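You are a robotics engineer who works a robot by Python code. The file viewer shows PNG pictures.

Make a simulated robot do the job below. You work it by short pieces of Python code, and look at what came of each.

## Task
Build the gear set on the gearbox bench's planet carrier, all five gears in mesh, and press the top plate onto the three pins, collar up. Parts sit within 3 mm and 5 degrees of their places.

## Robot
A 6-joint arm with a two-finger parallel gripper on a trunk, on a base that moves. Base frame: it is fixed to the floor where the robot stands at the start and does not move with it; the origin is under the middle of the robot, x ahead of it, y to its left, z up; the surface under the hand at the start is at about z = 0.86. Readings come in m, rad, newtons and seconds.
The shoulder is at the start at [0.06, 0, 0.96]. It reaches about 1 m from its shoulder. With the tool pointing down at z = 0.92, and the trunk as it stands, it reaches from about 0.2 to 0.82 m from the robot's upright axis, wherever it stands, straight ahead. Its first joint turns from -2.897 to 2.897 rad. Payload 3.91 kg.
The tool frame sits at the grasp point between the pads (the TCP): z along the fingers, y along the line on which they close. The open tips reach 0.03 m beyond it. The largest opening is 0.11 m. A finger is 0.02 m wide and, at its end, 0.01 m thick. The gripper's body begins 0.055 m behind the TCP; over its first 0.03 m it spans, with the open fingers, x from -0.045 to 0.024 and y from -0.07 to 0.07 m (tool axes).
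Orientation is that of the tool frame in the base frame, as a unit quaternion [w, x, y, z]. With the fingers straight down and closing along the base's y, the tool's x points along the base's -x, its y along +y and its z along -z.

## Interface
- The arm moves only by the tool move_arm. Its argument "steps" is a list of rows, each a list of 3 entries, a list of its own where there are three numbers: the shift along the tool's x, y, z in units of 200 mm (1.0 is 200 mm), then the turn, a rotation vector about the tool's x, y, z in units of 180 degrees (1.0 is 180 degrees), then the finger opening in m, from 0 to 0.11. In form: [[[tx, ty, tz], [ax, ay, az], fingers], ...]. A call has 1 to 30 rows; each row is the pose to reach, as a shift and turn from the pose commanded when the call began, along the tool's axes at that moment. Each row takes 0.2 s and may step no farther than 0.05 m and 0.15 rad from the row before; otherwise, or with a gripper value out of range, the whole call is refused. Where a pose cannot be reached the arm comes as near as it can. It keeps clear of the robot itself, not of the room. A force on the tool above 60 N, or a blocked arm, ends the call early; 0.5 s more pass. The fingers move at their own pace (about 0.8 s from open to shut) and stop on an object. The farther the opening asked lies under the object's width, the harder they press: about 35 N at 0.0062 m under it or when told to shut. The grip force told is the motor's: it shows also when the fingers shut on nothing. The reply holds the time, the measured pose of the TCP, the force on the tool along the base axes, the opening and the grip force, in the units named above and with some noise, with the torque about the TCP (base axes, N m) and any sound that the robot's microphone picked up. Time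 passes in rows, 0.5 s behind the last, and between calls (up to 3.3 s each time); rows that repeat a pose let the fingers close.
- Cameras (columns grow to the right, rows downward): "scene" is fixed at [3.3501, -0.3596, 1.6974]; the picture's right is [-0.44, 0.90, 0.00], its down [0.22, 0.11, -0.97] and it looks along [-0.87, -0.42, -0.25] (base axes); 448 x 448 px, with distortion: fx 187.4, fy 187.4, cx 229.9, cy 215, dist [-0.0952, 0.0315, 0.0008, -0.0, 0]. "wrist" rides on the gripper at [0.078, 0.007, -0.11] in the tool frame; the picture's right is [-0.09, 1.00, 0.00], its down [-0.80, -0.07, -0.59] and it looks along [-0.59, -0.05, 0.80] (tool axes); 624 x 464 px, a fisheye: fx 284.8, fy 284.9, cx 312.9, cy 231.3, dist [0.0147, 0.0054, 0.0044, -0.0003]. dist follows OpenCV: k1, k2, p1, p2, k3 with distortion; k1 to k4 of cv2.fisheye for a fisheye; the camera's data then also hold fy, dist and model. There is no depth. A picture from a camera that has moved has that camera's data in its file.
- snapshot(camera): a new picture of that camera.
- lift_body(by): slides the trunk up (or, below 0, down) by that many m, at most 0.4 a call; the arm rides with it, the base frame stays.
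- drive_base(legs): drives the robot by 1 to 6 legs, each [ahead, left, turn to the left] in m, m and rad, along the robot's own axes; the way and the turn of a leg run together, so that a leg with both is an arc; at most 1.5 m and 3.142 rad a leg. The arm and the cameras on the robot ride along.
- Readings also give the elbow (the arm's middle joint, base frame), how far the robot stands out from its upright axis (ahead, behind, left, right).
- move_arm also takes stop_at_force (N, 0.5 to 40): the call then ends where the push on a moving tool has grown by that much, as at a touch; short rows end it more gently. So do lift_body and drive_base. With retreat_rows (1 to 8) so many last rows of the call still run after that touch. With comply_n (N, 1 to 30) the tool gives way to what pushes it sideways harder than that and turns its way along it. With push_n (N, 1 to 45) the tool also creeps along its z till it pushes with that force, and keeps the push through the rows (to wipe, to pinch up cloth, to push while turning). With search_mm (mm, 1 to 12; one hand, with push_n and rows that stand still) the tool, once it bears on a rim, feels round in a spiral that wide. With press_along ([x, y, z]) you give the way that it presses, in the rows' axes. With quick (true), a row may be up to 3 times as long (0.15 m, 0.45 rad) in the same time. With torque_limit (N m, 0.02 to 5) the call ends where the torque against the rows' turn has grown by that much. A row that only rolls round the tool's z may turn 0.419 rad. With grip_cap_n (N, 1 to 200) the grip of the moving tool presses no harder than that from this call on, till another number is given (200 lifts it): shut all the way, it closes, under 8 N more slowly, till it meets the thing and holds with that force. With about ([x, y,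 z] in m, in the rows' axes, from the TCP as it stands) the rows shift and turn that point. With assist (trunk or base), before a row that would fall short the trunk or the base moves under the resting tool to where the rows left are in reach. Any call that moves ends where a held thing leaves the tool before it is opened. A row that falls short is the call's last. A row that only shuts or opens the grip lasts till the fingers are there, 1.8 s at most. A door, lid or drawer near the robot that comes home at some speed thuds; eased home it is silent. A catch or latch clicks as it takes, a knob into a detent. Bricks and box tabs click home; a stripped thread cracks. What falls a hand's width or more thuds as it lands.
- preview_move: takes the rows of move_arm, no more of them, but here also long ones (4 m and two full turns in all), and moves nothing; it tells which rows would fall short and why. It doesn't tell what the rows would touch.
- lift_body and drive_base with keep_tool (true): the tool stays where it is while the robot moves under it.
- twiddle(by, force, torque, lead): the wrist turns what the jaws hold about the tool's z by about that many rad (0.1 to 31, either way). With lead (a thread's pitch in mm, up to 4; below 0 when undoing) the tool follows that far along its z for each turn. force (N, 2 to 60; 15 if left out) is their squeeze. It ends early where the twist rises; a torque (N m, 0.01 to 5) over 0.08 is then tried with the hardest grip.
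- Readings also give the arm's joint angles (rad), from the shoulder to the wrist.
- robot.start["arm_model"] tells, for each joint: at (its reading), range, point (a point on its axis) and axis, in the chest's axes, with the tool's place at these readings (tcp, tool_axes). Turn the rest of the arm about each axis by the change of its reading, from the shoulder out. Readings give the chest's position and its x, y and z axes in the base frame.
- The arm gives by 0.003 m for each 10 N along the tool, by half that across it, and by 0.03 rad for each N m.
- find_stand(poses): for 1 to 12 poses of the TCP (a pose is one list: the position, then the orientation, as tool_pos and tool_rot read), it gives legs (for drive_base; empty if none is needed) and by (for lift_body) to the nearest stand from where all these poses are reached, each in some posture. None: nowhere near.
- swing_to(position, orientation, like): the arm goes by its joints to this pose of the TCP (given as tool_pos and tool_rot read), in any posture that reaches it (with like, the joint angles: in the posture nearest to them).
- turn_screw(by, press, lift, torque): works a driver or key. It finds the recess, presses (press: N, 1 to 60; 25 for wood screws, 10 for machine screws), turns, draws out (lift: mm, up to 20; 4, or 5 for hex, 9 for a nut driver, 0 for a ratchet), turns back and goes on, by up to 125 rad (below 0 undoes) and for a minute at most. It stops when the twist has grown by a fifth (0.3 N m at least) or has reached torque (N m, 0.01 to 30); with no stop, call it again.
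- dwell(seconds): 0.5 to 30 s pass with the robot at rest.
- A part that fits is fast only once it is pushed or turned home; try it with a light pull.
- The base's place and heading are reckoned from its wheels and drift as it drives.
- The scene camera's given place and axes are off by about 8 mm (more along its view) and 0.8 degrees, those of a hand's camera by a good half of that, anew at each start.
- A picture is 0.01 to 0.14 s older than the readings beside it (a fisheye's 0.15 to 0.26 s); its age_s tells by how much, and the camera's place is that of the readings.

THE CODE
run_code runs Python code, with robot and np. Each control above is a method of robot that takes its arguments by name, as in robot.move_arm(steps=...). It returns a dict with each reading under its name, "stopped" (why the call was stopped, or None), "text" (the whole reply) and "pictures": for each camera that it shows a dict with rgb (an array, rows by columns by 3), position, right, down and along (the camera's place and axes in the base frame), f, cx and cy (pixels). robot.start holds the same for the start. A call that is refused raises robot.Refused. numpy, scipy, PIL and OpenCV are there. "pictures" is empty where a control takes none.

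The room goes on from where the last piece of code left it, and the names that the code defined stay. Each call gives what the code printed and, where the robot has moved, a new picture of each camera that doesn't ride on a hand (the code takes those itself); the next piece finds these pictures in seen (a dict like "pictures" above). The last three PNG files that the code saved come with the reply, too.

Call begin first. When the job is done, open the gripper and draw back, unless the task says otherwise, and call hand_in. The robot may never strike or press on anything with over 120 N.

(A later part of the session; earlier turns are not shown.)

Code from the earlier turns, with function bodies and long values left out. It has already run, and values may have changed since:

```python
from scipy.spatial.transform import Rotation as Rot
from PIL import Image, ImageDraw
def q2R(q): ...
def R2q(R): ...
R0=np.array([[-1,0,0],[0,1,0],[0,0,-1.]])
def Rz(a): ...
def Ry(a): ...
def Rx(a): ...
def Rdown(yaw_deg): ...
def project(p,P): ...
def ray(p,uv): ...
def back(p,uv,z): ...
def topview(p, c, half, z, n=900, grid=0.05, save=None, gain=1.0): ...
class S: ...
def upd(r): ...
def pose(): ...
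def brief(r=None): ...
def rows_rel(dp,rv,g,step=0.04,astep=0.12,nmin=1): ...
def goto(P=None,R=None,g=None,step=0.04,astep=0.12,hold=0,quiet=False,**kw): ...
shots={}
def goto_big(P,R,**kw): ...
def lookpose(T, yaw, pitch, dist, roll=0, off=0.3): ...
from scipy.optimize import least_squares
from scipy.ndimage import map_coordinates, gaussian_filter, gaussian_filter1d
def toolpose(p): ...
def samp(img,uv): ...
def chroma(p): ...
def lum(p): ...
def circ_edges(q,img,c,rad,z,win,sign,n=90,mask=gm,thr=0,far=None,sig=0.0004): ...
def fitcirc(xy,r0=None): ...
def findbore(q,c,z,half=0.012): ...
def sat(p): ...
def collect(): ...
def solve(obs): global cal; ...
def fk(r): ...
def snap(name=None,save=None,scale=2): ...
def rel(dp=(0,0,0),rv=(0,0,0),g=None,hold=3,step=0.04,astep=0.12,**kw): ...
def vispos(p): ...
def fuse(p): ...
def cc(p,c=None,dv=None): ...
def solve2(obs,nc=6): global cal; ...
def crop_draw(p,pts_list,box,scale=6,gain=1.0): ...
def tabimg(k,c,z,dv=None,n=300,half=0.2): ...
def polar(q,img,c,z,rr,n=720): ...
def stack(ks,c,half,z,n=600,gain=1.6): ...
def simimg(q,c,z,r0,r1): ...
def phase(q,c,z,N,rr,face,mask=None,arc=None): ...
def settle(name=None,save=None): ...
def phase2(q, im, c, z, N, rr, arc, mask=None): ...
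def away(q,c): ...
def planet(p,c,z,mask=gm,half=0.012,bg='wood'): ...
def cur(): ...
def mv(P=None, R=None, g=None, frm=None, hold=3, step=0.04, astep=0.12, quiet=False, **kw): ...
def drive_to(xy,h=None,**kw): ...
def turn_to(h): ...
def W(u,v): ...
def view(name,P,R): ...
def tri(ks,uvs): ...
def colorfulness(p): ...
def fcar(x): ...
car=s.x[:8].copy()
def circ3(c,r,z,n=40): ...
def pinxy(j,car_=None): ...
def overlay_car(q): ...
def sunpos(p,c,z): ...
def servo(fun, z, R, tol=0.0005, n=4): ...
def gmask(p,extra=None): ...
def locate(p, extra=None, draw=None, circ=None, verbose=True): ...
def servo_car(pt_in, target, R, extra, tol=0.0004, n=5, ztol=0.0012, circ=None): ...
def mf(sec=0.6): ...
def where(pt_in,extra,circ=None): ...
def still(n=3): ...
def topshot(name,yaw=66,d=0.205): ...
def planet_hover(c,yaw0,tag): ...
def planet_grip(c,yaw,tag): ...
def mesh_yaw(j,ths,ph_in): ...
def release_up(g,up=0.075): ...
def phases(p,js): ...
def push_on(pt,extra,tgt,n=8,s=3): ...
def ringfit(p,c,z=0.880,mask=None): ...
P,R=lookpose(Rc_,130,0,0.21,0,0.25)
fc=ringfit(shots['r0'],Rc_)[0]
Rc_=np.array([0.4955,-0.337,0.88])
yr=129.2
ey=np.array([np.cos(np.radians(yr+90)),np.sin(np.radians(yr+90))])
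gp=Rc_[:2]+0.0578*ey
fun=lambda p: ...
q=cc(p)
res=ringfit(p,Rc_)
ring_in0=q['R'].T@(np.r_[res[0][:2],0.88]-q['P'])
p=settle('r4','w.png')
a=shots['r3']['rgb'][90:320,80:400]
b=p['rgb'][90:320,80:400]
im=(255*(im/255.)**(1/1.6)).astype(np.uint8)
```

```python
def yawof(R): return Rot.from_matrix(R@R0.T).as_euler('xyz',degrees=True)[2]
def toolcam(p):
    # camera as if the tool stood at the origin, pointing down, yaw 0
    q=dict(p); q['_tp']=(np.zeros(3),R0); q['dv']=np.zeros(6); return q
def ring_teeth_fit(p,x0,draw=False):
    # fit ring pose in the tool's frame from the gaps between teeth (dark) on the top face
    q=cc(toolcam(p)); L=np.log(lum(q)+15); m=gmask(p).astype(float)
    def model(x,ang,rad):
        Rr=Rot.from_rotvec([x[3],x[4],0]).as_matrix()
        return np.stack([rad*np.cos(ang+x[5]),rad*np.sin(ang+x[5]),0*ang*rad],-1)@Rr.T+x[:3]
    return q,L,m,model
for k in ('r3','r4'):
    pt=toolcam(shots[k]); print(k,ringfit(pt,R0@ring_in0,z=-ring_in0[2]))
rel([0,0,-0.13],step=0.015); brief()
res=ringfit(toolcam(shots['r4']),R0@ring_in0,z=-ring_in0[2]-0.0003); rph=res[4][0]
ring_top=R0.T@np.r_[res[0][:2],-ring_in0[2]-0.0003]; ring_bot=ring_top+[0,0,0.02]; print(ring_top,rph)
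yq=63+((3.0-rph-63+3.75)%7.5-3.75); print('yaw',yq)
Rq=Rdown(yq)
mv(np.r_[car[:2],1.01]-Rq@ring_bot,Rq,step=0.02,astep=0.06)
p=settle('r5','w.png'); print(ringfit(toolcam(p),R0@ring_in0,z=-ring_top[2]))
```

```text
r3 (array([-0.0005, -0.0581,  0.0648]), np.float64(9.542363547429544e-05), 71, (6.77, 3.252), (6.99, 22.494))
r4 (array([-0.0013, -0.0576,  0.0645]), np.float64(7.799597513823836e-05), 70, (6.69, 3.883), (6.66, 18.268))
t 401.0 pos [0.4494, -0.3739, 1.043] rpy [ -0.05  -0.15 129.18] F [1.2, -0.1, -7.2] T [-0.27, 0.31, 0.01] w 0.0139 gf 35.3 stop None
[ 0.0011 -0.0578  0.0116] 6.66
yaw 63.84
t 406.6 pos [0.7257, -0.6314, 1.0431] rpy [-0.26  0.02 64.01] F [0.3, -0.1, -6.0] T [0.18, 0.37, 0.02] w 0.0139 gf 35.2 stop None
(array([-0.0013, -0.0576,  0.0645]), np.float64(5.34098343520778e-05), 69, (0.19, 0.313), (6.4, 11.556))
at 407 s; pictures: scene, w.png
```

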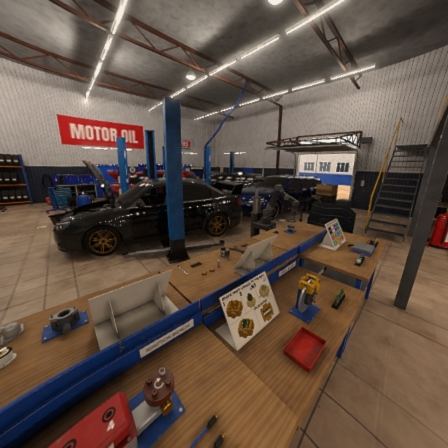

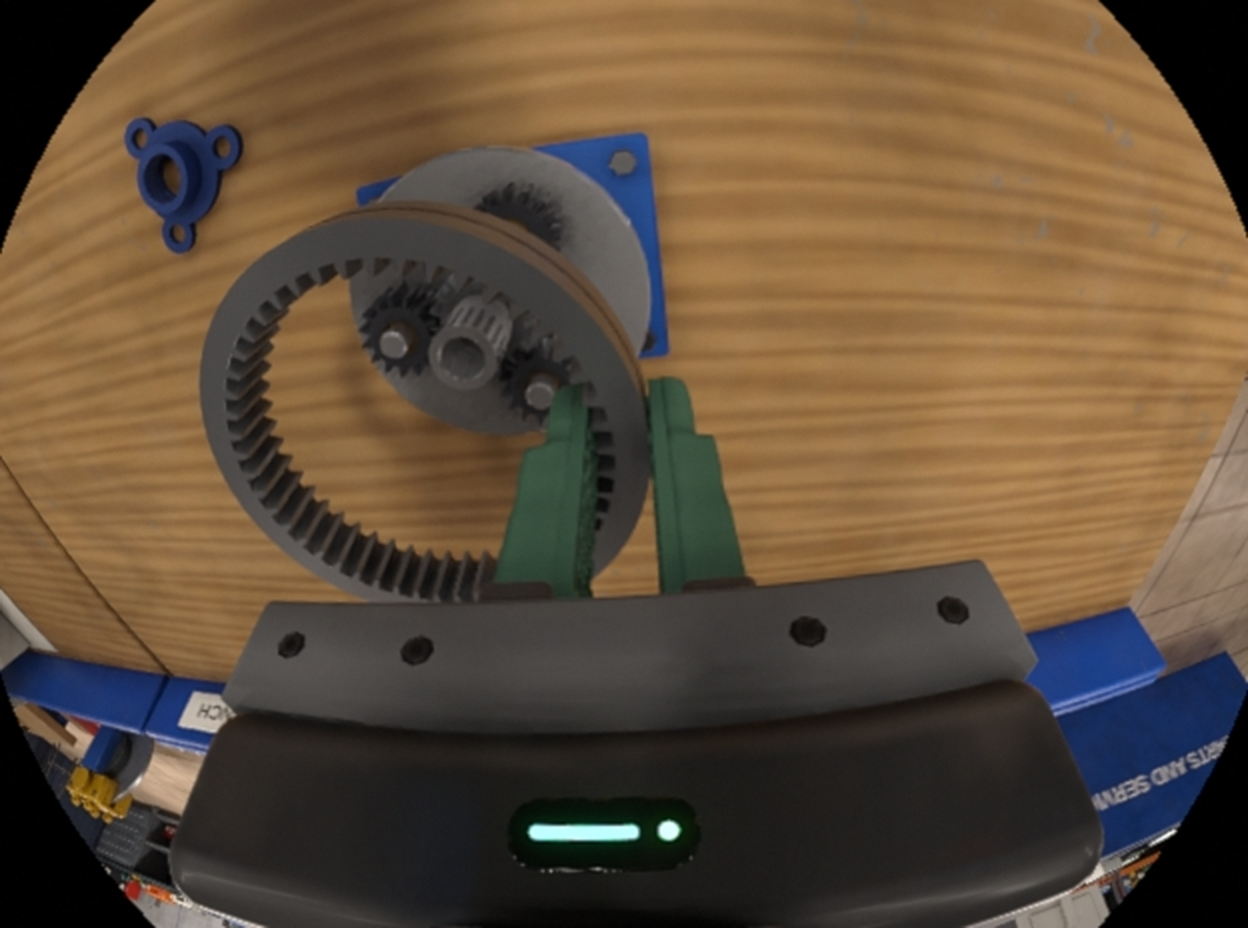

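```python
def ringmodel(x,ang,rad):
    Rr=Rot.from_rotvec([x[3],x[4],0]).as_matrix()
    ang=np.asarray(ang)+0*np.asarray(rad)
    return np.stack([rad*np.cos(ang+x[5]),rad*np.sin(ang+x[5]),0*ang],-1)@Rr.T+x[:3]
def ringpnp(q,x0,rroot=0.0557,free_r=False,mask=None,prior=None):
    # x: centre(3), tilt(2), angle of a tooth
    L=np.log(lum(q)+15); x=np.array(x0,float); m=(mask if mask is not None else np.zeros((464,624))).astype(float)
    pitch=2*np.pi/48
    for it in range(4):
        U=[];A=[]
        for k in range(48):
            a0=(k+0.5)*pitch; aa=a0+np.linspace(-0.5,0.5,41)[:-1]*pitch
            uv=project(q,ringmodel(x,aa[None],np.linspace(rroot-0.0014,rroot-0.0005,4)[:,None]))
            if samp(m,uv).max()>0: continue
            pr=samp(L,uv).mean(0); s=-(pr*np.exp(1j*48*(aa-a0))).mean()
            if abs(s)<0.025: continue
            a1=a0+np.angle(s)/48
            rr=np.arange(rroot-0.0015,rroot+0.0015,0.00005)
            uv=project(q,ringmodel(x,(a1+np.linspace(-0.1,0.1,5)*pitch)[:,None],rr[None]))
            g=gaussian_filter1d(samp(L,uv).mean(0),5,order=1,mode='nearest'); j=g.argmax()
            if j<3 or j>len(rr)-4: continue
            U.append(uv[2,j]); A.append(a0)
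        U=np.array(U);A=np.array(A)
        def f(y):
            r_=y[6] if free_r else rroot
            e=(project(q,ringmodel(y,A,r_))-U).ravel()/0.3
            pr=[] if prior is None else (y[:6]-x0)/prior
            return np.r_[e,pr]
        s=least_squares(f,np.r_[x,rroot] if free_r else x,x_scale=0.001,loss='soft_l1'); x=s.x[:6]
        if free_r: rroot=s.x[6]
    sd=np.sqrt(np.diag(np.linalg.inv(s.jac.T@s.jac)))
    print('  n',len(A),'c',np.round(x[:3]*1000,2),'tilt/ph deg',np.round(np.degrees(x[3:]),2),'r',round(rroot*1000,2),'res',round(np.median(abs(s.fun))*0.3,2),'sd',np.round(sd*1000,1))
    return x,U
for k in ('r0','r1'):
    ringpnp(cc(shots[k]),[0.4955,-0.337,0.88,0,0,np.radians(1.7)],free_r=True,mask=gmask(shots[k]),prior=np.array([1,1,1e-5,1,1,1]))
for k in ('r3','r4','r5'):
    x,U=ringpnp(cc(toolcam(shots[k])),[-0.0008,-0.058,-0.0115,0,0,np.radians(6.8)],mask=gmask(shots[k]))
Image.fromarray(crop_draw(shots['r5'],[(U,'yellow')],(80,70,400,320),scale=4,gain=1.4)).save('t.png')
```

```text
n 48 c [ 495.6  -337.53  880.  ] tilt/ph deg [ 0.42 -0.35  1.43] r 56.07 res 0.12 sd [0.1 0.1 0.  4.4 4.6 0.7 0. ]
  n 48 c [ 495.42 -337.    880.  ] tilt/ph deg [-0.05  0.11  1.47] r 55.87 res 0.2 sd [0.  0.1 0.  3.2 3.2 1.  0.1]
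  n 28 c [ -0.42 -58.22 -11.77] tilt/ph deg [-0.02  0.11  6.95] r 55.7 res 0.2 sd [0.1 0.1 0.2 2.9 2.7 1. ]
  n 28 c [ -0.89 -58.01 -11.71] tilt/ph deg [0.49 0.24 6.71] r 55.7 res 0.09 sd [0.1 0.1 0.2 2.4 2.4 0.9]
  n 27 c [ -0.49 -59.35 -13.35] tilt/ph deg [ 0.19 -0.63  7.01] r 55.7 res 0.16 sd [0.1 0.2 0.3 3.3 3.1 1.1]
at 407 s; pictures: t.png
```

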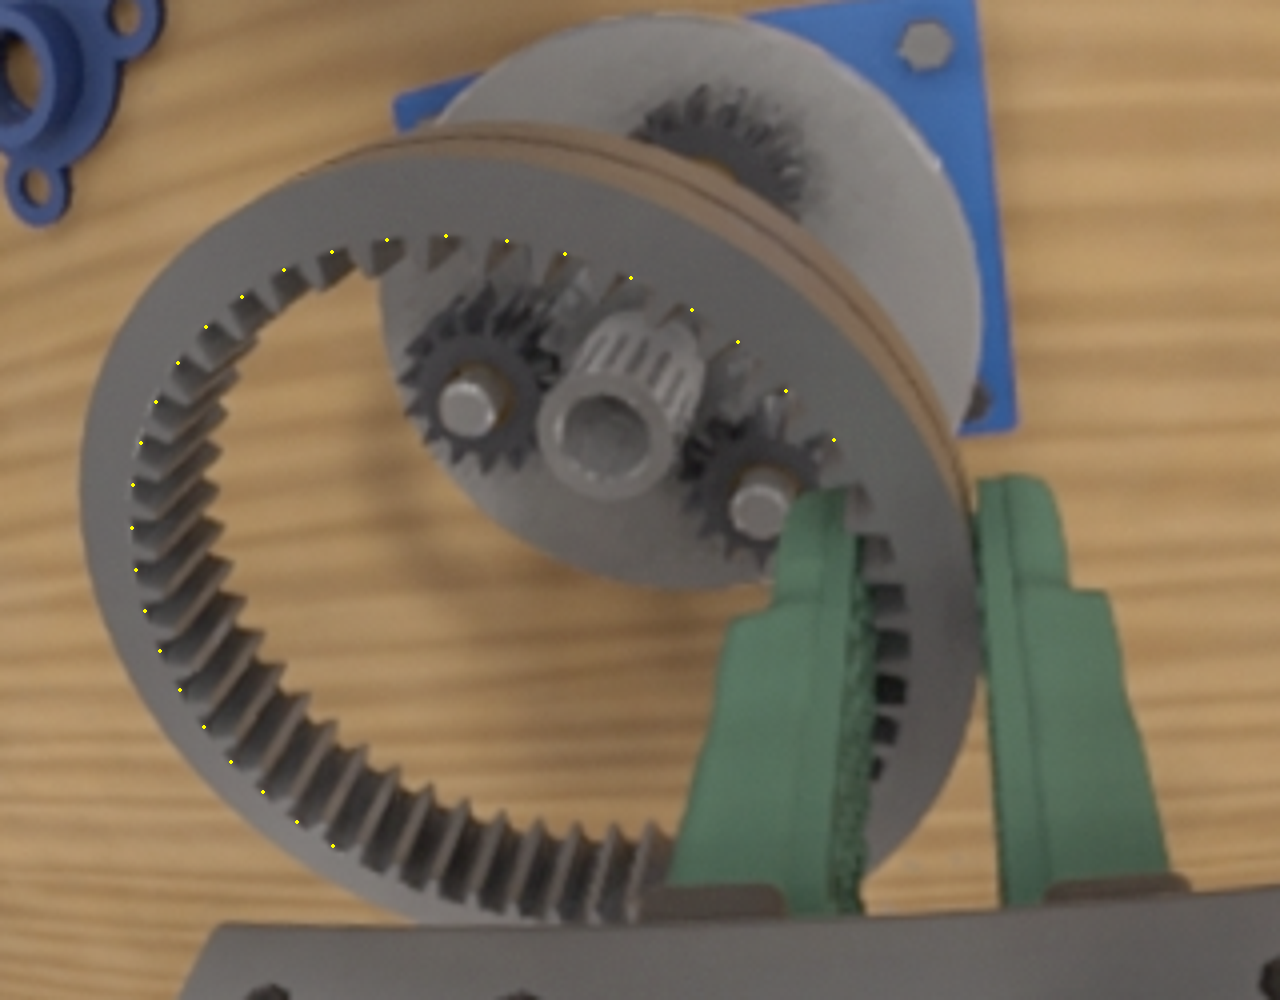

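```python
ring_top=np.array([0.0008,-0.0581,0.0118]); ring_bot=ring_top+[0,0.00014,0.02]
yq=63+((3.0-6.75-63+3.75)%7.5-3.75); print(yq)
Rq=Rz(np.radians(yq))@Rx(np.radians(-0.4))@R0
mv(np.r_[car[:2],0.975]-Rq@ring_bot,Rq,step=0.012)
def hubpos(p):
    q=cc(p); c=car[:2]; z=0.9717
    for win in (0.003,0.002,0.0012):
        uv=circ_edges(q,lum(q),c,0.0079,z,win,0,n=48,mask=None); fc,m=fitcirc(back(q,uv,z)[:,:2],0.0079); c=fc[:2]
    return c,m
p=settle('r6'); print(hubpos(p),car[:2])
mv(np.r_[car[:2],0.948]-Rq@ring_bot,Rq,step=0.006,stop_at_force=4)
p=settle('r7'); c,m=hubpos(p); q=cc(p); print(c,m,(q['P']+q['R']@ring_bot))
L=[(project(q,circ3(c,0.0079,0.9717,20)),'red'),(project(q,circ3(c,0.0127,0.9717,20)),'red')]
for j in range(3): L.append((project(q,circ3(pinxy(j)-car[:2]+c,0.0056,0.9475,14)),'red'))
L.append((project(q,circ3(c,car[3],car[2],90)),'red'))
Image.fromarray(crop_draw(p,L,(80,70,400,320),scale=4,gain=1.4)).save('t.png')
```

```text
63.75
t 408.6 pos [0.7244, -0.6313, 1.0051] rpy [-0.19  0.12 63.6 ] F [0.2, -0.7, -6.7] T [0.16, 0.36, 0.01] w 0.0139 gf 34.3 stop None
(array([ 0.775 , -0.6584]), np.float64(0.00017155764420616337)) [ 0.7757 -0.658 ]
t 410.9 pos [0.7232, -0.6318, 0.9782] rpy [-0.53 -0.21 63.76] F [-0.3, -0.5, -6.9] T [0.16, 0.38, 0.01] w 0.0139 gf 35.0 stop None
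[ 0.7741 -0.6587] 0.00010445790983326306 [ 0.775  -0.6585  0.9471]
at 411 s; pictures: scene, t.png
```

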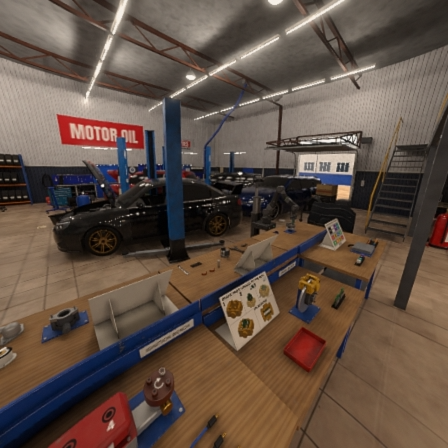

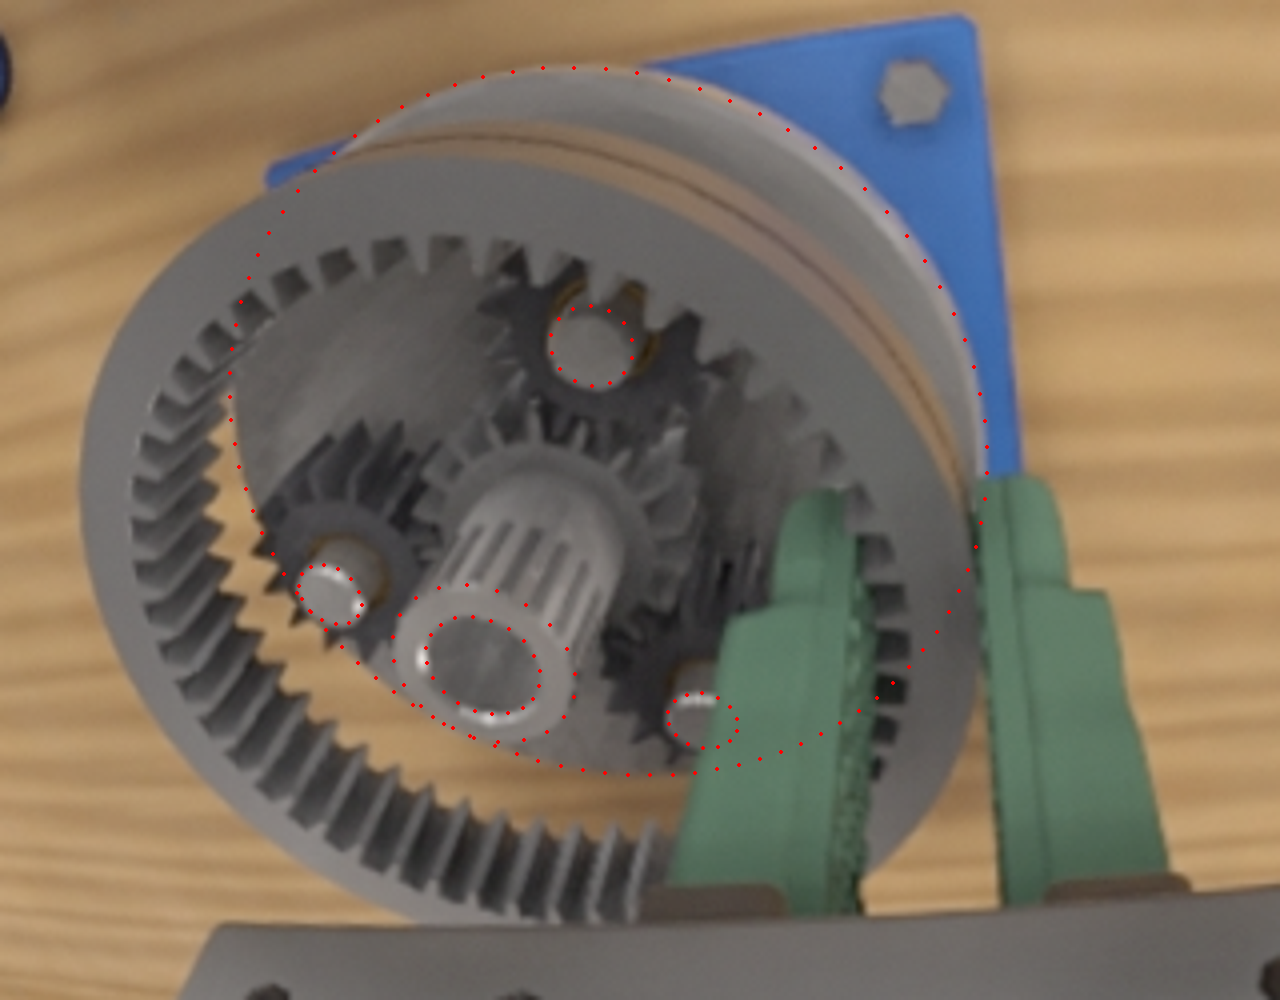

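```python
def ring_servo(z,n=4,tol=0.0005):
    for i in range(n):
        p=settle(); q=cc(p); c,m=hubpos(p); c=c+[0.0002,0.0002]
        d=np.r_[c,z]-(q['P']+q['R']@ring_bot); e=Rot.from_matrix(Rq@q['R'].T).as_rotvec()
        print('  ',np.round(d*1000,2),np.round(np.degrees(e),2),round(m*1000,2))
        if np.hypot(*d[:2])<tol and abs(d[2])<0.0012: break
        if i<n-1: rel(q['R'].T@d,stop_at_force=4)
ring_servo(0.9435)
r=rel([0,0,0.010],step=0.002,hold=1,stop_at_force=4); brief(); print(mf())
p=settle('r8'); q=cc(p); c,m=hubpos(p); print(c,(q['P']+q['R']@ring_bot))
Image.fromarray(crop_draw(p,[],(80,70,400,320),scale=4,gain=1.4)).save('t.png')
```

```text
[-0.7   0.03 -3.62] [-0.02  0.17  0.03] 0.1
   [-0.58  0.33 -0.39] [-0.04  0.14  0.03] 0.09
   [-0.1  -0.48  0.63] [-0.03  0.13  0.05] 0.1
t 416.4 pos [0.7211, -0.6313, 0.9641] rpy [-0.69 -0.24 63.76] F [1.4, 1.0, -6.5] T [0.2, 0.28, 0.06] w 0.0139 gf 35.0 stop None
[ 1.06  0.65 -6.95]
[ 0.7737 -0.6575] [ 0.7736 -0.6573  0.9336]
at 418 s; pictures: scene, t.png
```

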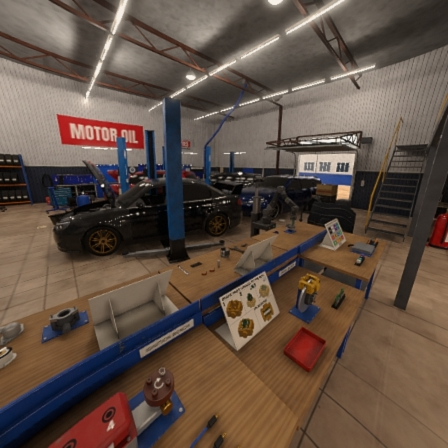

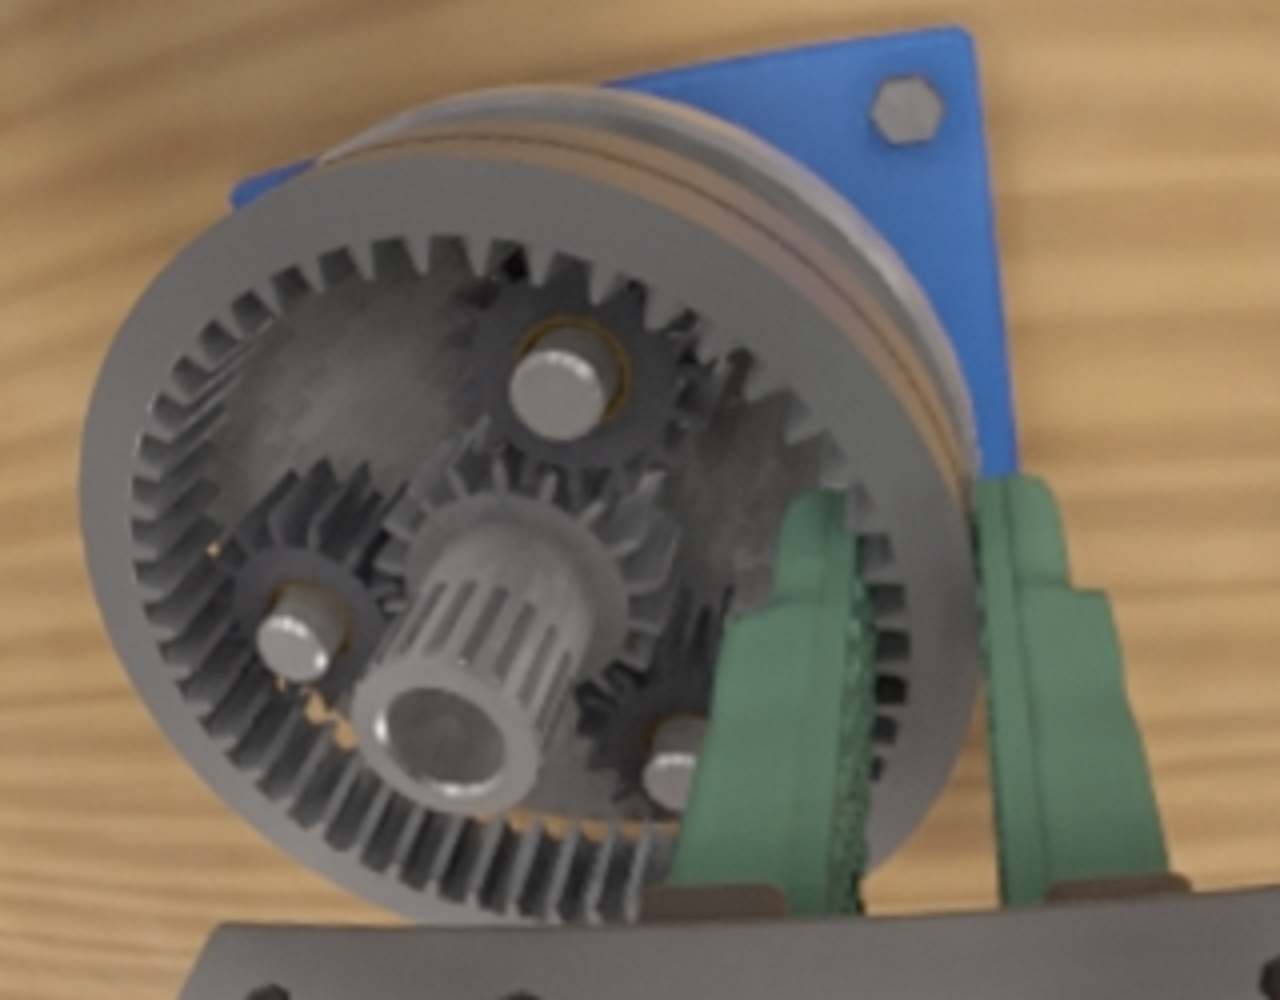

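```python
r=rel([0,0,0.017],step=0.002,hold=1,stop_at_force=7); brief(); print(mf()); brief()
p=settle('r9'); q=cc(p); c,m=hubpos(p); print(c,(q['P']+q['R']@ring_bot))
Image.fromarray(crop_draw(p,[],(80,70,400,320),scale=4,gain=1.4)).save('t.png')
```

```text
t 420.2 pos [0.7232, -0.6308, 0.952] rpy [-0.57 -0.05 63.76] F [2.8, -1.3, -6.1] T [0.23, 0.44, 0.01] w 0.0139 gf 35.1 stop stopped in row 10: the force on the tool changed by as much as was asked; the commanded pose now lies on the row's line, as far along as the tool got
[ 2.79 -0.6  -6.66]
t 420.8 pos [0.7232, -0.6308, 0.952] rpy [-0.57 -0.05 63.76] F [2.5, -1.1, -6.3] T [0.16, 0.29, 0.04] w 0.0139 gf 34.9 stop None
[ 0.7755 -0.658 ] [ 0.7741 -0.6577  0.921 ]
at 421 s; pictures: scene, t.png
```

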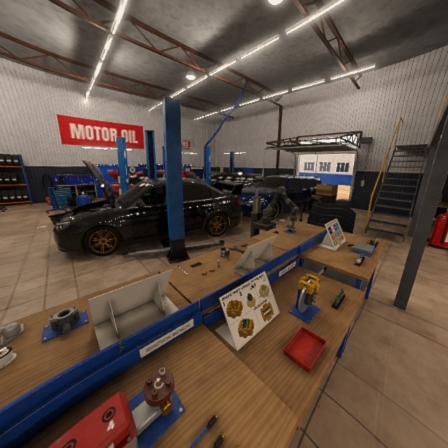

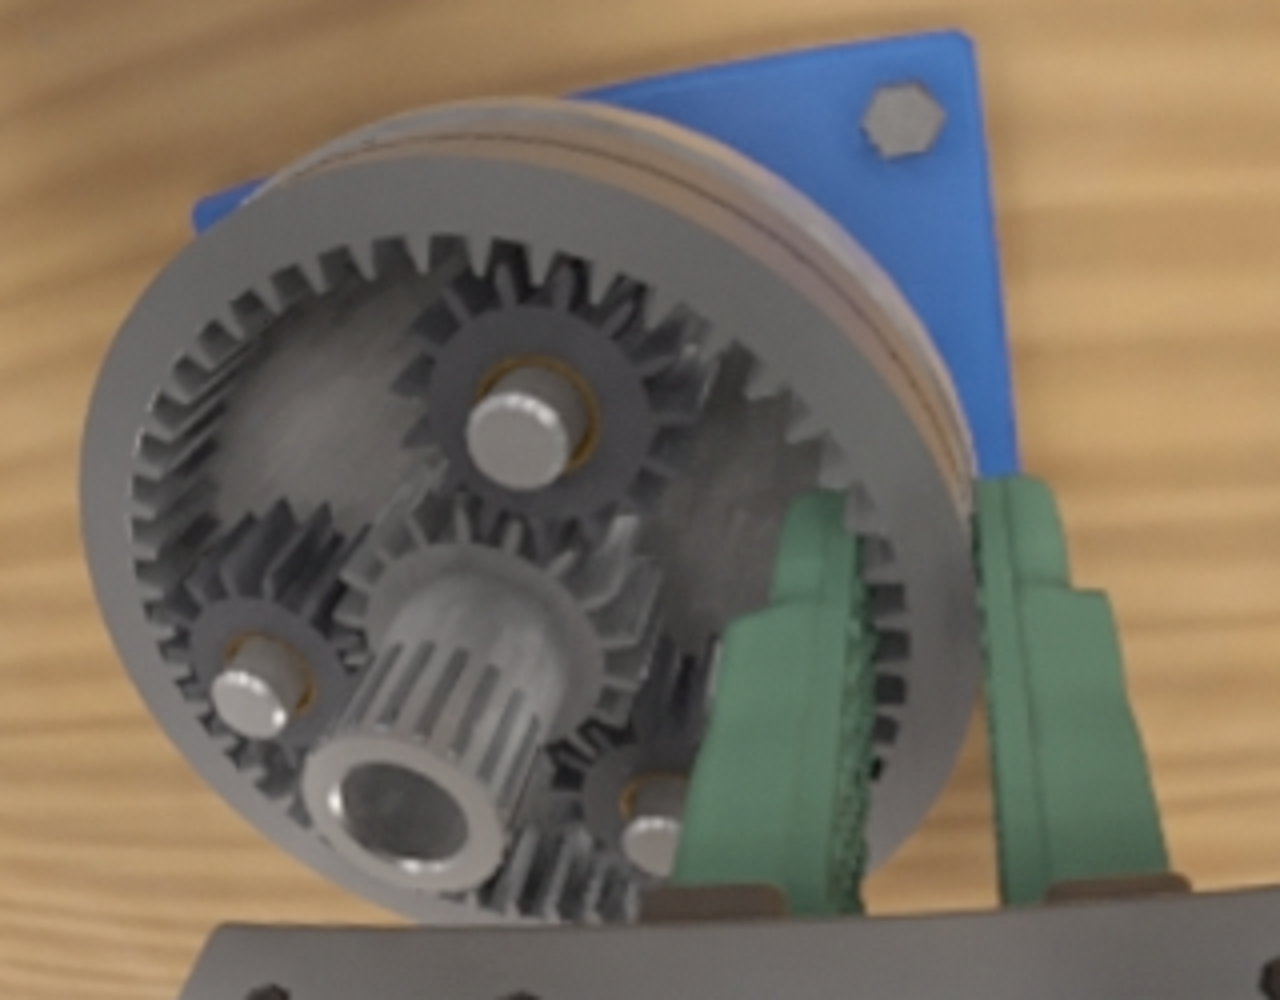

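```python
rel([0,0,0.001]); print(mf())
release_up(0.023,0.08)
p=topshot('o4'); q=cc(p)
x,U=ringpnp(q,[car[0],car[1],0.94,0,0,np.radians(3)],rroot=0.0559,mask=gmask(p))
topview(q,car[:2],0.075,0.94,save='t.png',grid=0,gain=1.3,n=1000);
```

```text
[ 1.43 -0.17 -4.22]
t 424.1 pos [0.7216, -0.6315, 0.9498] rpy [-0.57 -0.05 63.76] F [-0.2, 0.4, 1.1] T [-0.02, 0.02, 0.04] w 0.0227 gf 0.0 stop None
t 426.0 pos [0.7215, -0.6306, 1.0279] rpy [-0.57 -0.05 63.76] F [0.4, -0.7, -0.1] T [0.0, 0.0, 0.0] w 0.0227 gf 0.0 stop None
[ 0.7972 -0.6269  1.0156]
t 429.5 pos [0.7977, -0.6272, 1.0163] rpy [ 0.34 18.87 66.15] F [-0.1, -0.4, -0.2] T [-0.02, -0.01, 0.0] w 0.1102 gf 0.0 stop None
  locate n 85 dv [-2.83  1.3  -3.87  0.75  0.77 -0.34] med 0.42
  n 31 c [ 774.89 -654.16  941.35] tilt/ph deg [-11.15   5.32   6.37] r 55.9 res 0.53 sd [ 0.2  0.1  0.7 12.4 12.3  2. ]
at 430 s; pictures: scene, t.png
```

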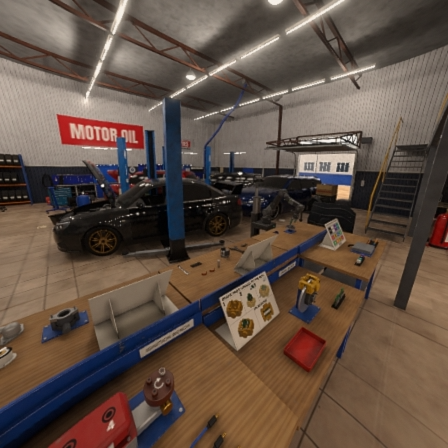

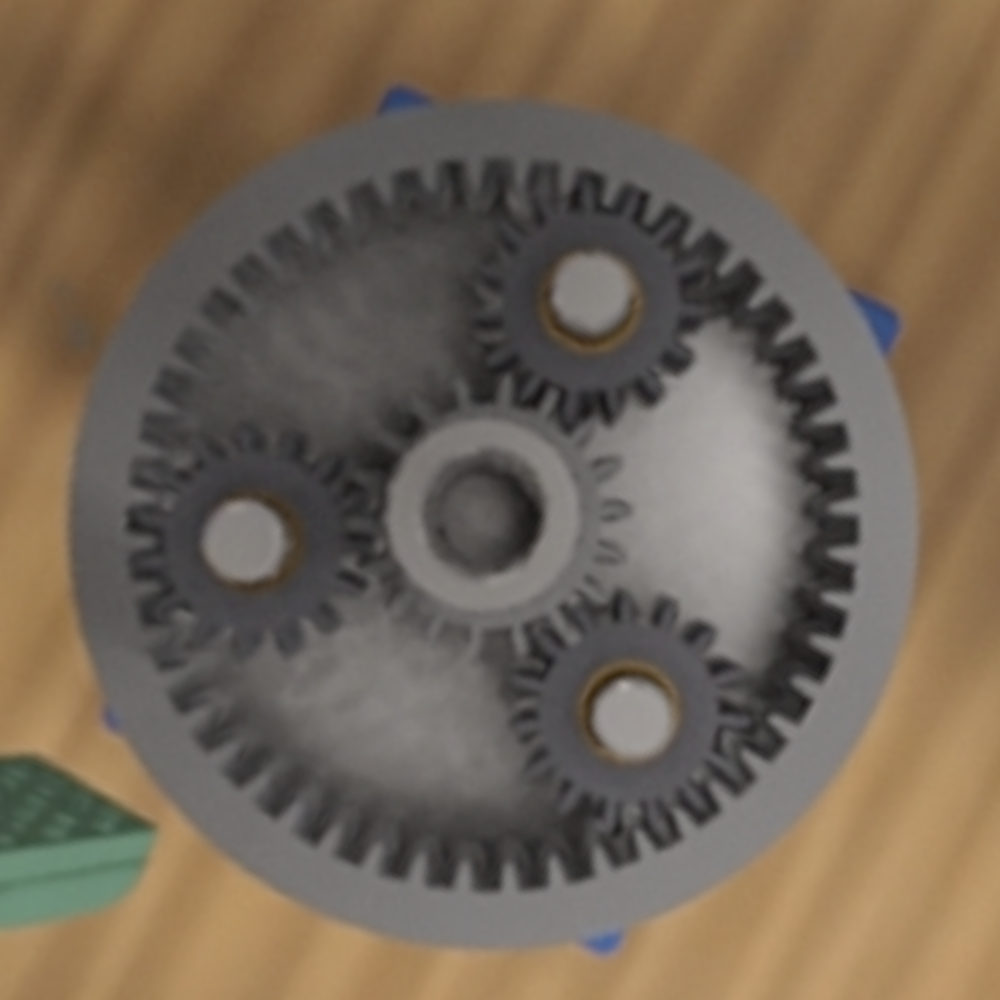

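```python
p=shots['o4']; p['dv']=np.zeros(6); q=cc(p); print(ringfit(p,car[:2],0.94)); print(hubpos(p))
x,U=ringpnp(q,[car[0],car[1],0.94,0,0,np.radians(3)],rroot=0.0559,mask=gmask(p))
Pc=np.array([0.903,-0.826,0.87])
mv([0.86,-0.76,1.04],Rdown(40))
for i,(y,pt,d,ro,off) in enumerate([(40,18,0.2,0,0.3),(40,0,0.21,0,0.25),(40,-25,0.24,0,0.15),(-40,0,0.21,0,0.25),(-100,0,0.21,0,0.25)]):
    P,R=lookpose(Pc,y,pt,d,ro,off); P[2]=max(P[2],0.96); print(P)
    if i<3: view('t%d'%i,P,R)
ims=[shots['t%d'%i]['rgb'][70:240,225:395] for i in range(3)]
im=np.hstack(ims); im=(255*(im/255.)**(1/1.6)).astype(np.uint8)
Image.fromarray(im).resize((1530,510),Image.BICUBIC).save('t.png')
Image.fromarray(shots['t2']['rgb']).resize((1248,928),Image.LANCZOS).save('w.png')
```

```text
(array([ 0.7749, -0.6582,  0.0652]), np.float64(8.079444971677285e-05), 177, (6.8, 0.273), (3.13, 7.958))
(array([ 0.7764, -0.6578]), np.float64(0.00010461207854770699))
  n 48 c [ 774.82 -658.26  940.13] tilt/ph deg [ 0.33 -0.22  2.92] r 55.9 res 0.16 sd [0.1 0.1 0.1 4.8 5.2 0.7]
t 432.4 pos [0.8606, -0.761, 1.0393] rpy [-0.14  0.29 39.99] F [-0.3, 0.6, -0.6] T [-0.03, -0.02, -0.01] w 0.1102 gf 0.0 stop None
[ 0.935  -0.8083  0.96  ]
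t 433.7 pos [0.9353, -0.8062, 0.9618] rpy [-0.09 17.91 40.01] F [-0.4, -0.5, 0.6] T [0.0, 0.01, -0.02] w 0.1102 gf 0.0 stop None
[ 0.9068 -0.832   0.96  ]
t 435.5 pos [0.905, -0.832, 0.961] rpy [ 0.11 -0.04 39.99] F [-0.3, 0.0, 0.6] T [-0.01, -0.03, 0.02] w 0.1102 gf 0.0 stop None
[ 0.8508 -0.8789  0.96  ]
t 437.5 pos [0.8491, -0.8787, 0.9587] rpy [ -0.06 -24.8   40.  ] F [-0.6, 0.5, -0.7] T [-0.01, 0.01, -0.02] w 0.1102 gf 0.0 stop None
[ 0.8978 -0.8307  0.96  ]
[ 0.8963 -0.8238  0.96  ]
at 438 s; pictures: scene, t.png, w.png
```

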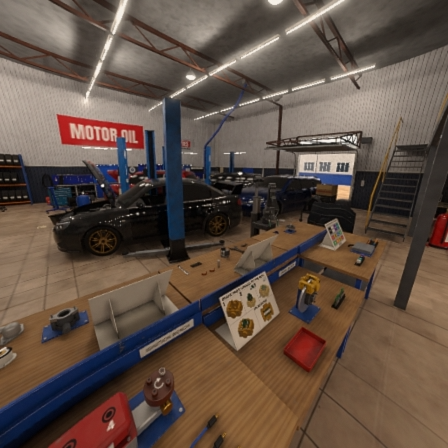

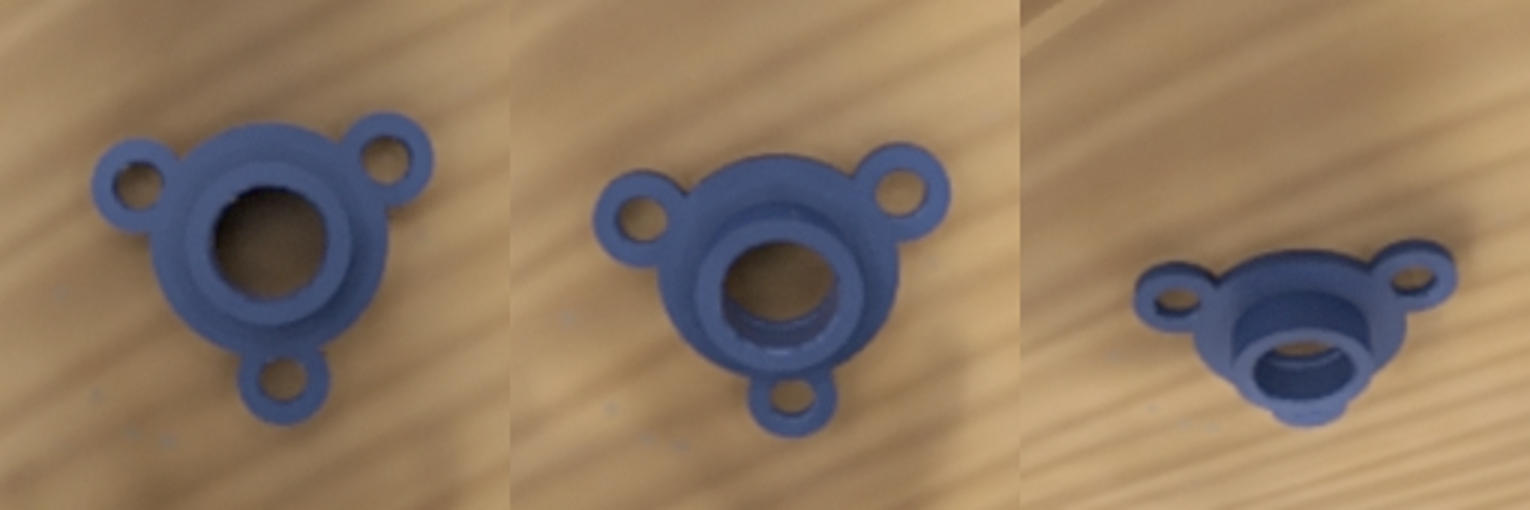

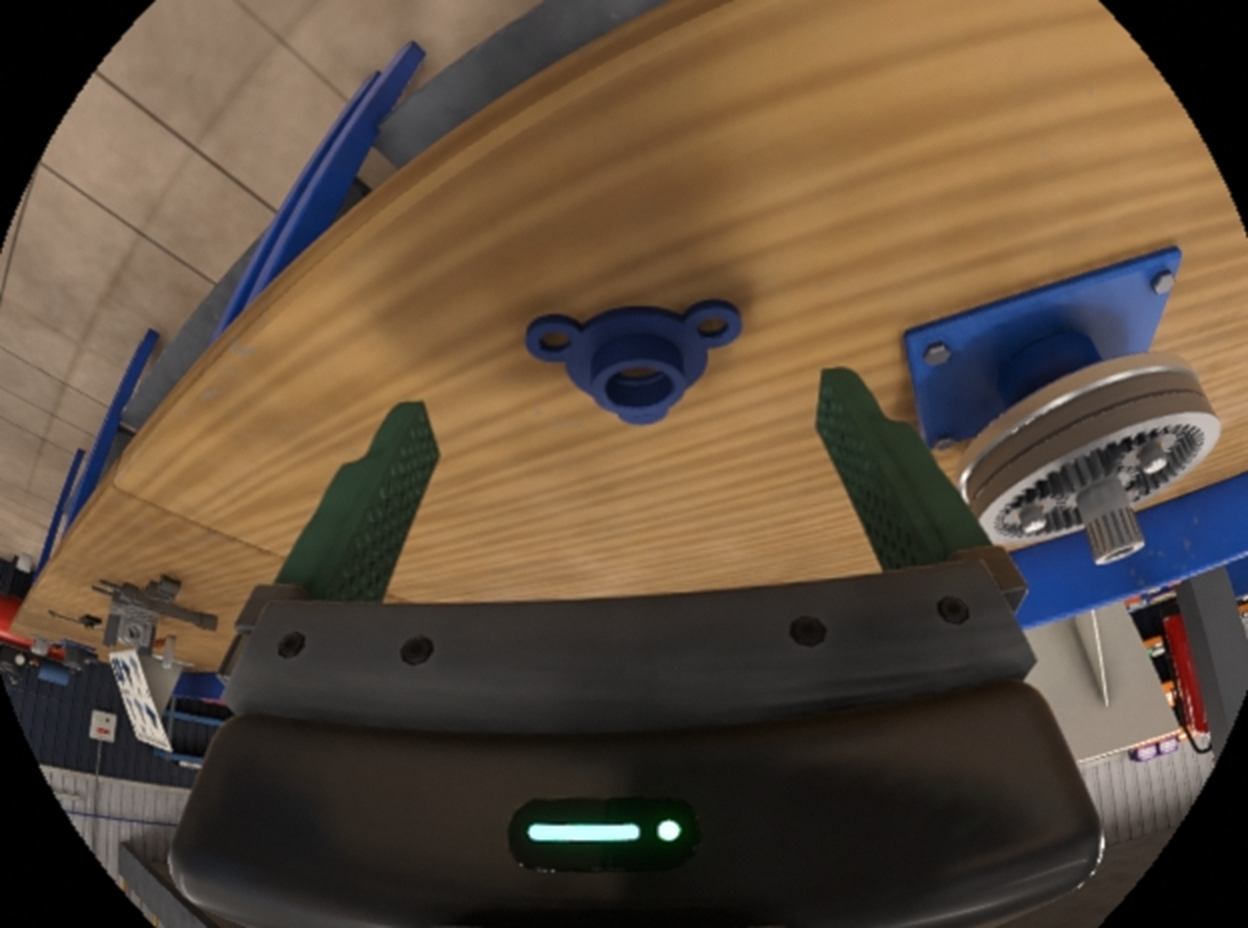

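```python
def uvp(i,a): return (np.array(a,float)-[510*i,0]+0.5)/3-0.5+[225,70]
tn=['t0','t1','t2']
colT=tri(tn,[uvp(0,(270,243)),uvp(1,(779,297)),uvp(2,(1304,372))]); print(colT)
h1=tri(tn,[uvp(0,(138,186)),uvp(1,(642,218)),uvp(2,(1177,302))]); h2=tri(tn,[uvp(0,(387,159)),uvp(1,(900,191)),uvp(2,(1414,279))]); print(h1,h2)
def blue(p):
    a=p['rgb'].astype(float); return (a[...,2]-a[...,0])
def platefit(q,c,ang,zt,mask=None,verbose=True,wins=(0.003,0.0015)):
    im=blue(q); c=np.array(c[:2],float)
    for win in wins:
        U=[];J=[]
        for j in range(3):
            a=ang+j*2*np.pi/3; h=c+0.0363*np.array([np.cos(a),np.sin(a)])
            uv=circ_edges(q,im,h,0.0113,zt,win,-1,n=60,mask=mask,far=1,thr=0.3)
            xy=back(q,uv,zt)[:,:2]; ok=np.hypot(*(xy-c).T)>0.033; U.append(uv[ok]); J+=[(j,0)]*ok.sum()
            uv=circ_edges(q,im,h,0.0062,zt,win*0.8,1,n=40,mask=mask,far=-1,thr=0.3); U.append(uv); J+=[(j,1)]*len(uv)
        U=np.vstack(U); J=np.array(J); xy=back(q,U,zt)[:,:2]
        def f(x):
            a=x[2]+J[:,0]*2*np.pi/3; h=x[:2]+x[3]*np.c_[np.cos(a),np.sin(a)]
            return np.r_[np.hypot(*(xy-h).T)-np.where(J[:,1]==0,x[4],x[5]),(x[3]-0.0363)*0.3,(x[4]-0.0113)*0.3,(x[5]-0.0062)*0.3]
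        s=least_squares(f,np.r_[c,ang,0.0363,0.0113,0.0062],loss='soft_l1',f_scale=0.0002,x_scale=0.001); c=s.x[:2]; ang=s.x[2]
    if verbose: print('  plate',np.round(c,4),round(np.degrees(ang),2),np.round(s.x[3:]*1000,2),len(U),round(np.median(abs(s.fun))*1000,2))
    return c,ang,U
a0=np.arctan2(*(h1-colT)[1::-1])
for k in tn[:2]: pc,pa,U=platefit(cc(shots[k]),colT,a0,0.865)
q=cc(shots['t0']); uv=circ_edges(q,blue(q),colT,0.014,colT[2],0.003,1,n=40); print(fitcirc(back(q,uv,colT[2])[:,:2]))
q=cc(shots['t2']); L=[]
for z,col in ((0.86,'red'),(0.865,'yellow')):
    for j in range(3): L.append((project(q,circ3(pc+0.0363*np.array([np.cos(pa+j*2.0944),np.sin(pa+j*2.0944)]),0.0113,z,24)),col))
L+=[(project(q,circ3(colT,0.019,colT[2],30)),'white'),(project(q,circ3(colT,0.019,0.865,30)),'white')]
Image.fromarray(crop_draw(q,L,(250,135,390,225),scale=9,gain=1.7)).save('t.png')
```

```text
[ 0.905  -0.8274  0.8774]
[ 0.912  -0.864   0.8628] [ 0.8699 -0.8155  0.8629]
  plate [ 0.9054 -0.8275] -79.21 [36.44 11.97  6.04] 160 0.03
  plate [ 0.9044 -0.8286] -79.34 [36.55 11.95  6.17] 130 0.08
(array([ 0.9053, -0.8276,  0.0139]), np.float64(0.00016579083370865492))
at 438 s; pictures: t.png
```

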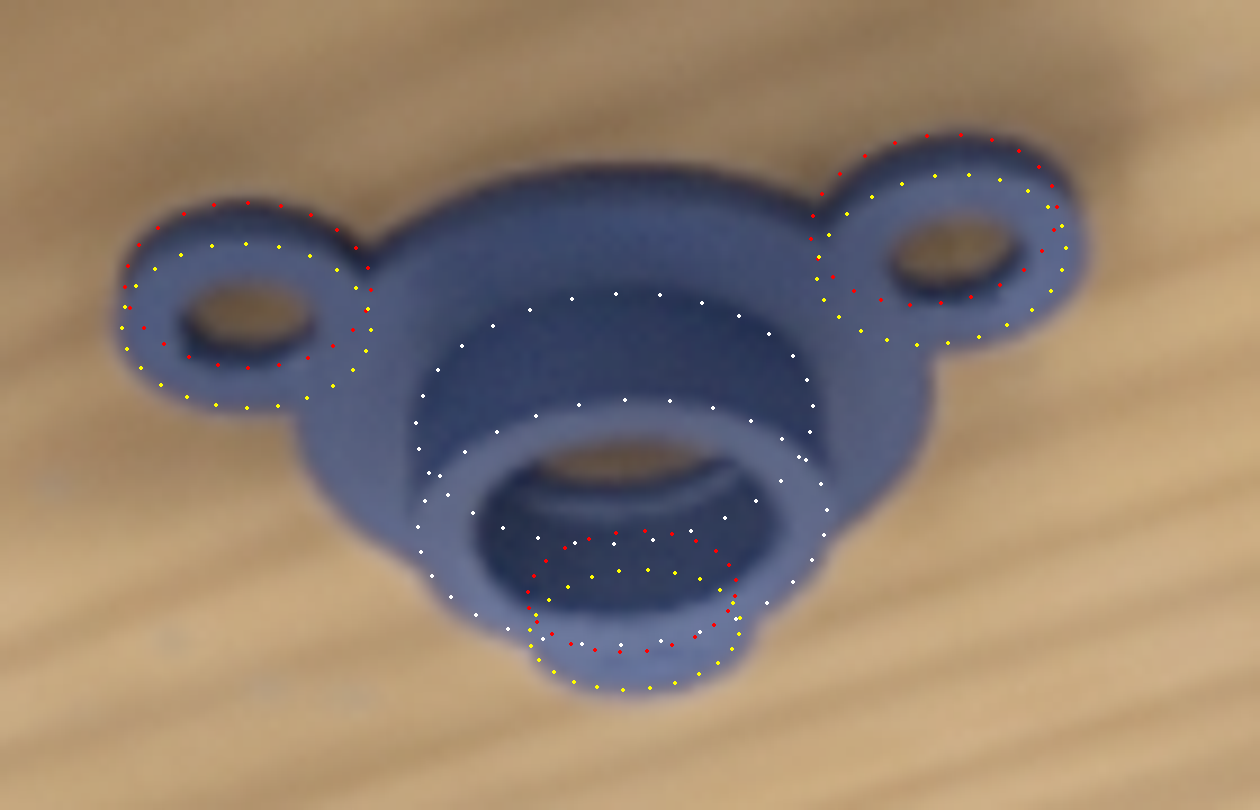

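```python
yp=40.7; pc=np.array([0.905,-0.8277])
mv([pc[0],pc[1],0.94],Rdown(yp),g=0.052,hold=5)
def pfun(p):
    c,a,U=platefit(cc(p),pc,np.radians(-79.3),0.864,mask=gmask(p)); return c
p=servo(pfun,0.916,Rdown(yp),tol=0.001,n=3)
rel([0,0,0.017],step=0.006,stop_at_force=5); brief()
p=servo(pfun,0.8985,Rdown(yp),tol=0.0006,n=4)
r=rel([0,0,0.008],step=0.001,hold=1,stop_at_force=2.5); brief(); print(mf())
p=settle('t3','w.png'); print(pfun(p)-cc(p)['P'][:2],cc(p)['P'])
```

```text
t 439.9 pos [0.9069, -0.8274, 0.9411] rpy [ 0.07 -0.15 40.49] F [0.2, -0.7, 1.1] T [-0.02, 0.01, 0.02] w 0.0519 gf 0.0 stop None
  plate [ 0.9051 -0.8282] -79.28 [36.63 11.97  6.17] 131 0.08
  servo [ -1.9   -1.07 -24.66] [-0.16  0.03  0.22]
  plate [ 0.9049 -0.8275] -79.31 [36.63 12.01  6.21] 130 0.09
  servo [-1.77  1.1   0.61] [-0.19 -0.04 -0.27]
  plate [ 0.9051 -0.8275] -79.31 [36.56 12.06  6.19] 129 0.08
  servo [ 1.05 -0.65  0.29] [ 0.16 -0.01  0.1 ]
t 444.6 pos [0.9037, -0.8281, 0.8984] rpy [-0.21  0.08 40.6 ] F [-0.1, 0.1, -0.7] T [0.03, -0.01, -0.01] w 0.0519 gf 0.0 stop None
  plate [ 0.9046 -0.8289] -79.34 [36.67 11.93  6.24] 118 0.09
  servo [ 0.85 -0.51  0.32] [ 0.17 -0.02  0.07]
  plate [ 0.9049 -0.8286] -79.34 [36.62 11.99  6.23] 119 0.08
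  servo [0.22 0.28 0.23] [ 0.2  -0.01  0.07]
t 448.1 pos [0.9046, -0.8272, 0.8943] rpy [-0.18  0.19 40.6 ] F [-0.2, -0.6, -0.1] T [0.01, 0.01, 0.02] w 0.0519 gf 0.1 stop stopped in row 5: the force on the tool changed by as much as was asked; the commanded pose now lies on the row's line, as far along as the tool got
[-0.35 -0.05 -0.23]
  plate [ 0.9054 -0.8275] -79.31 [36.7  11.97  6.2 ] 118 0.09
[ 0.0007 -0.0005] [ 0.9047 -0.827   0.8952]
at 449 s; pictures: scene, w.png
```

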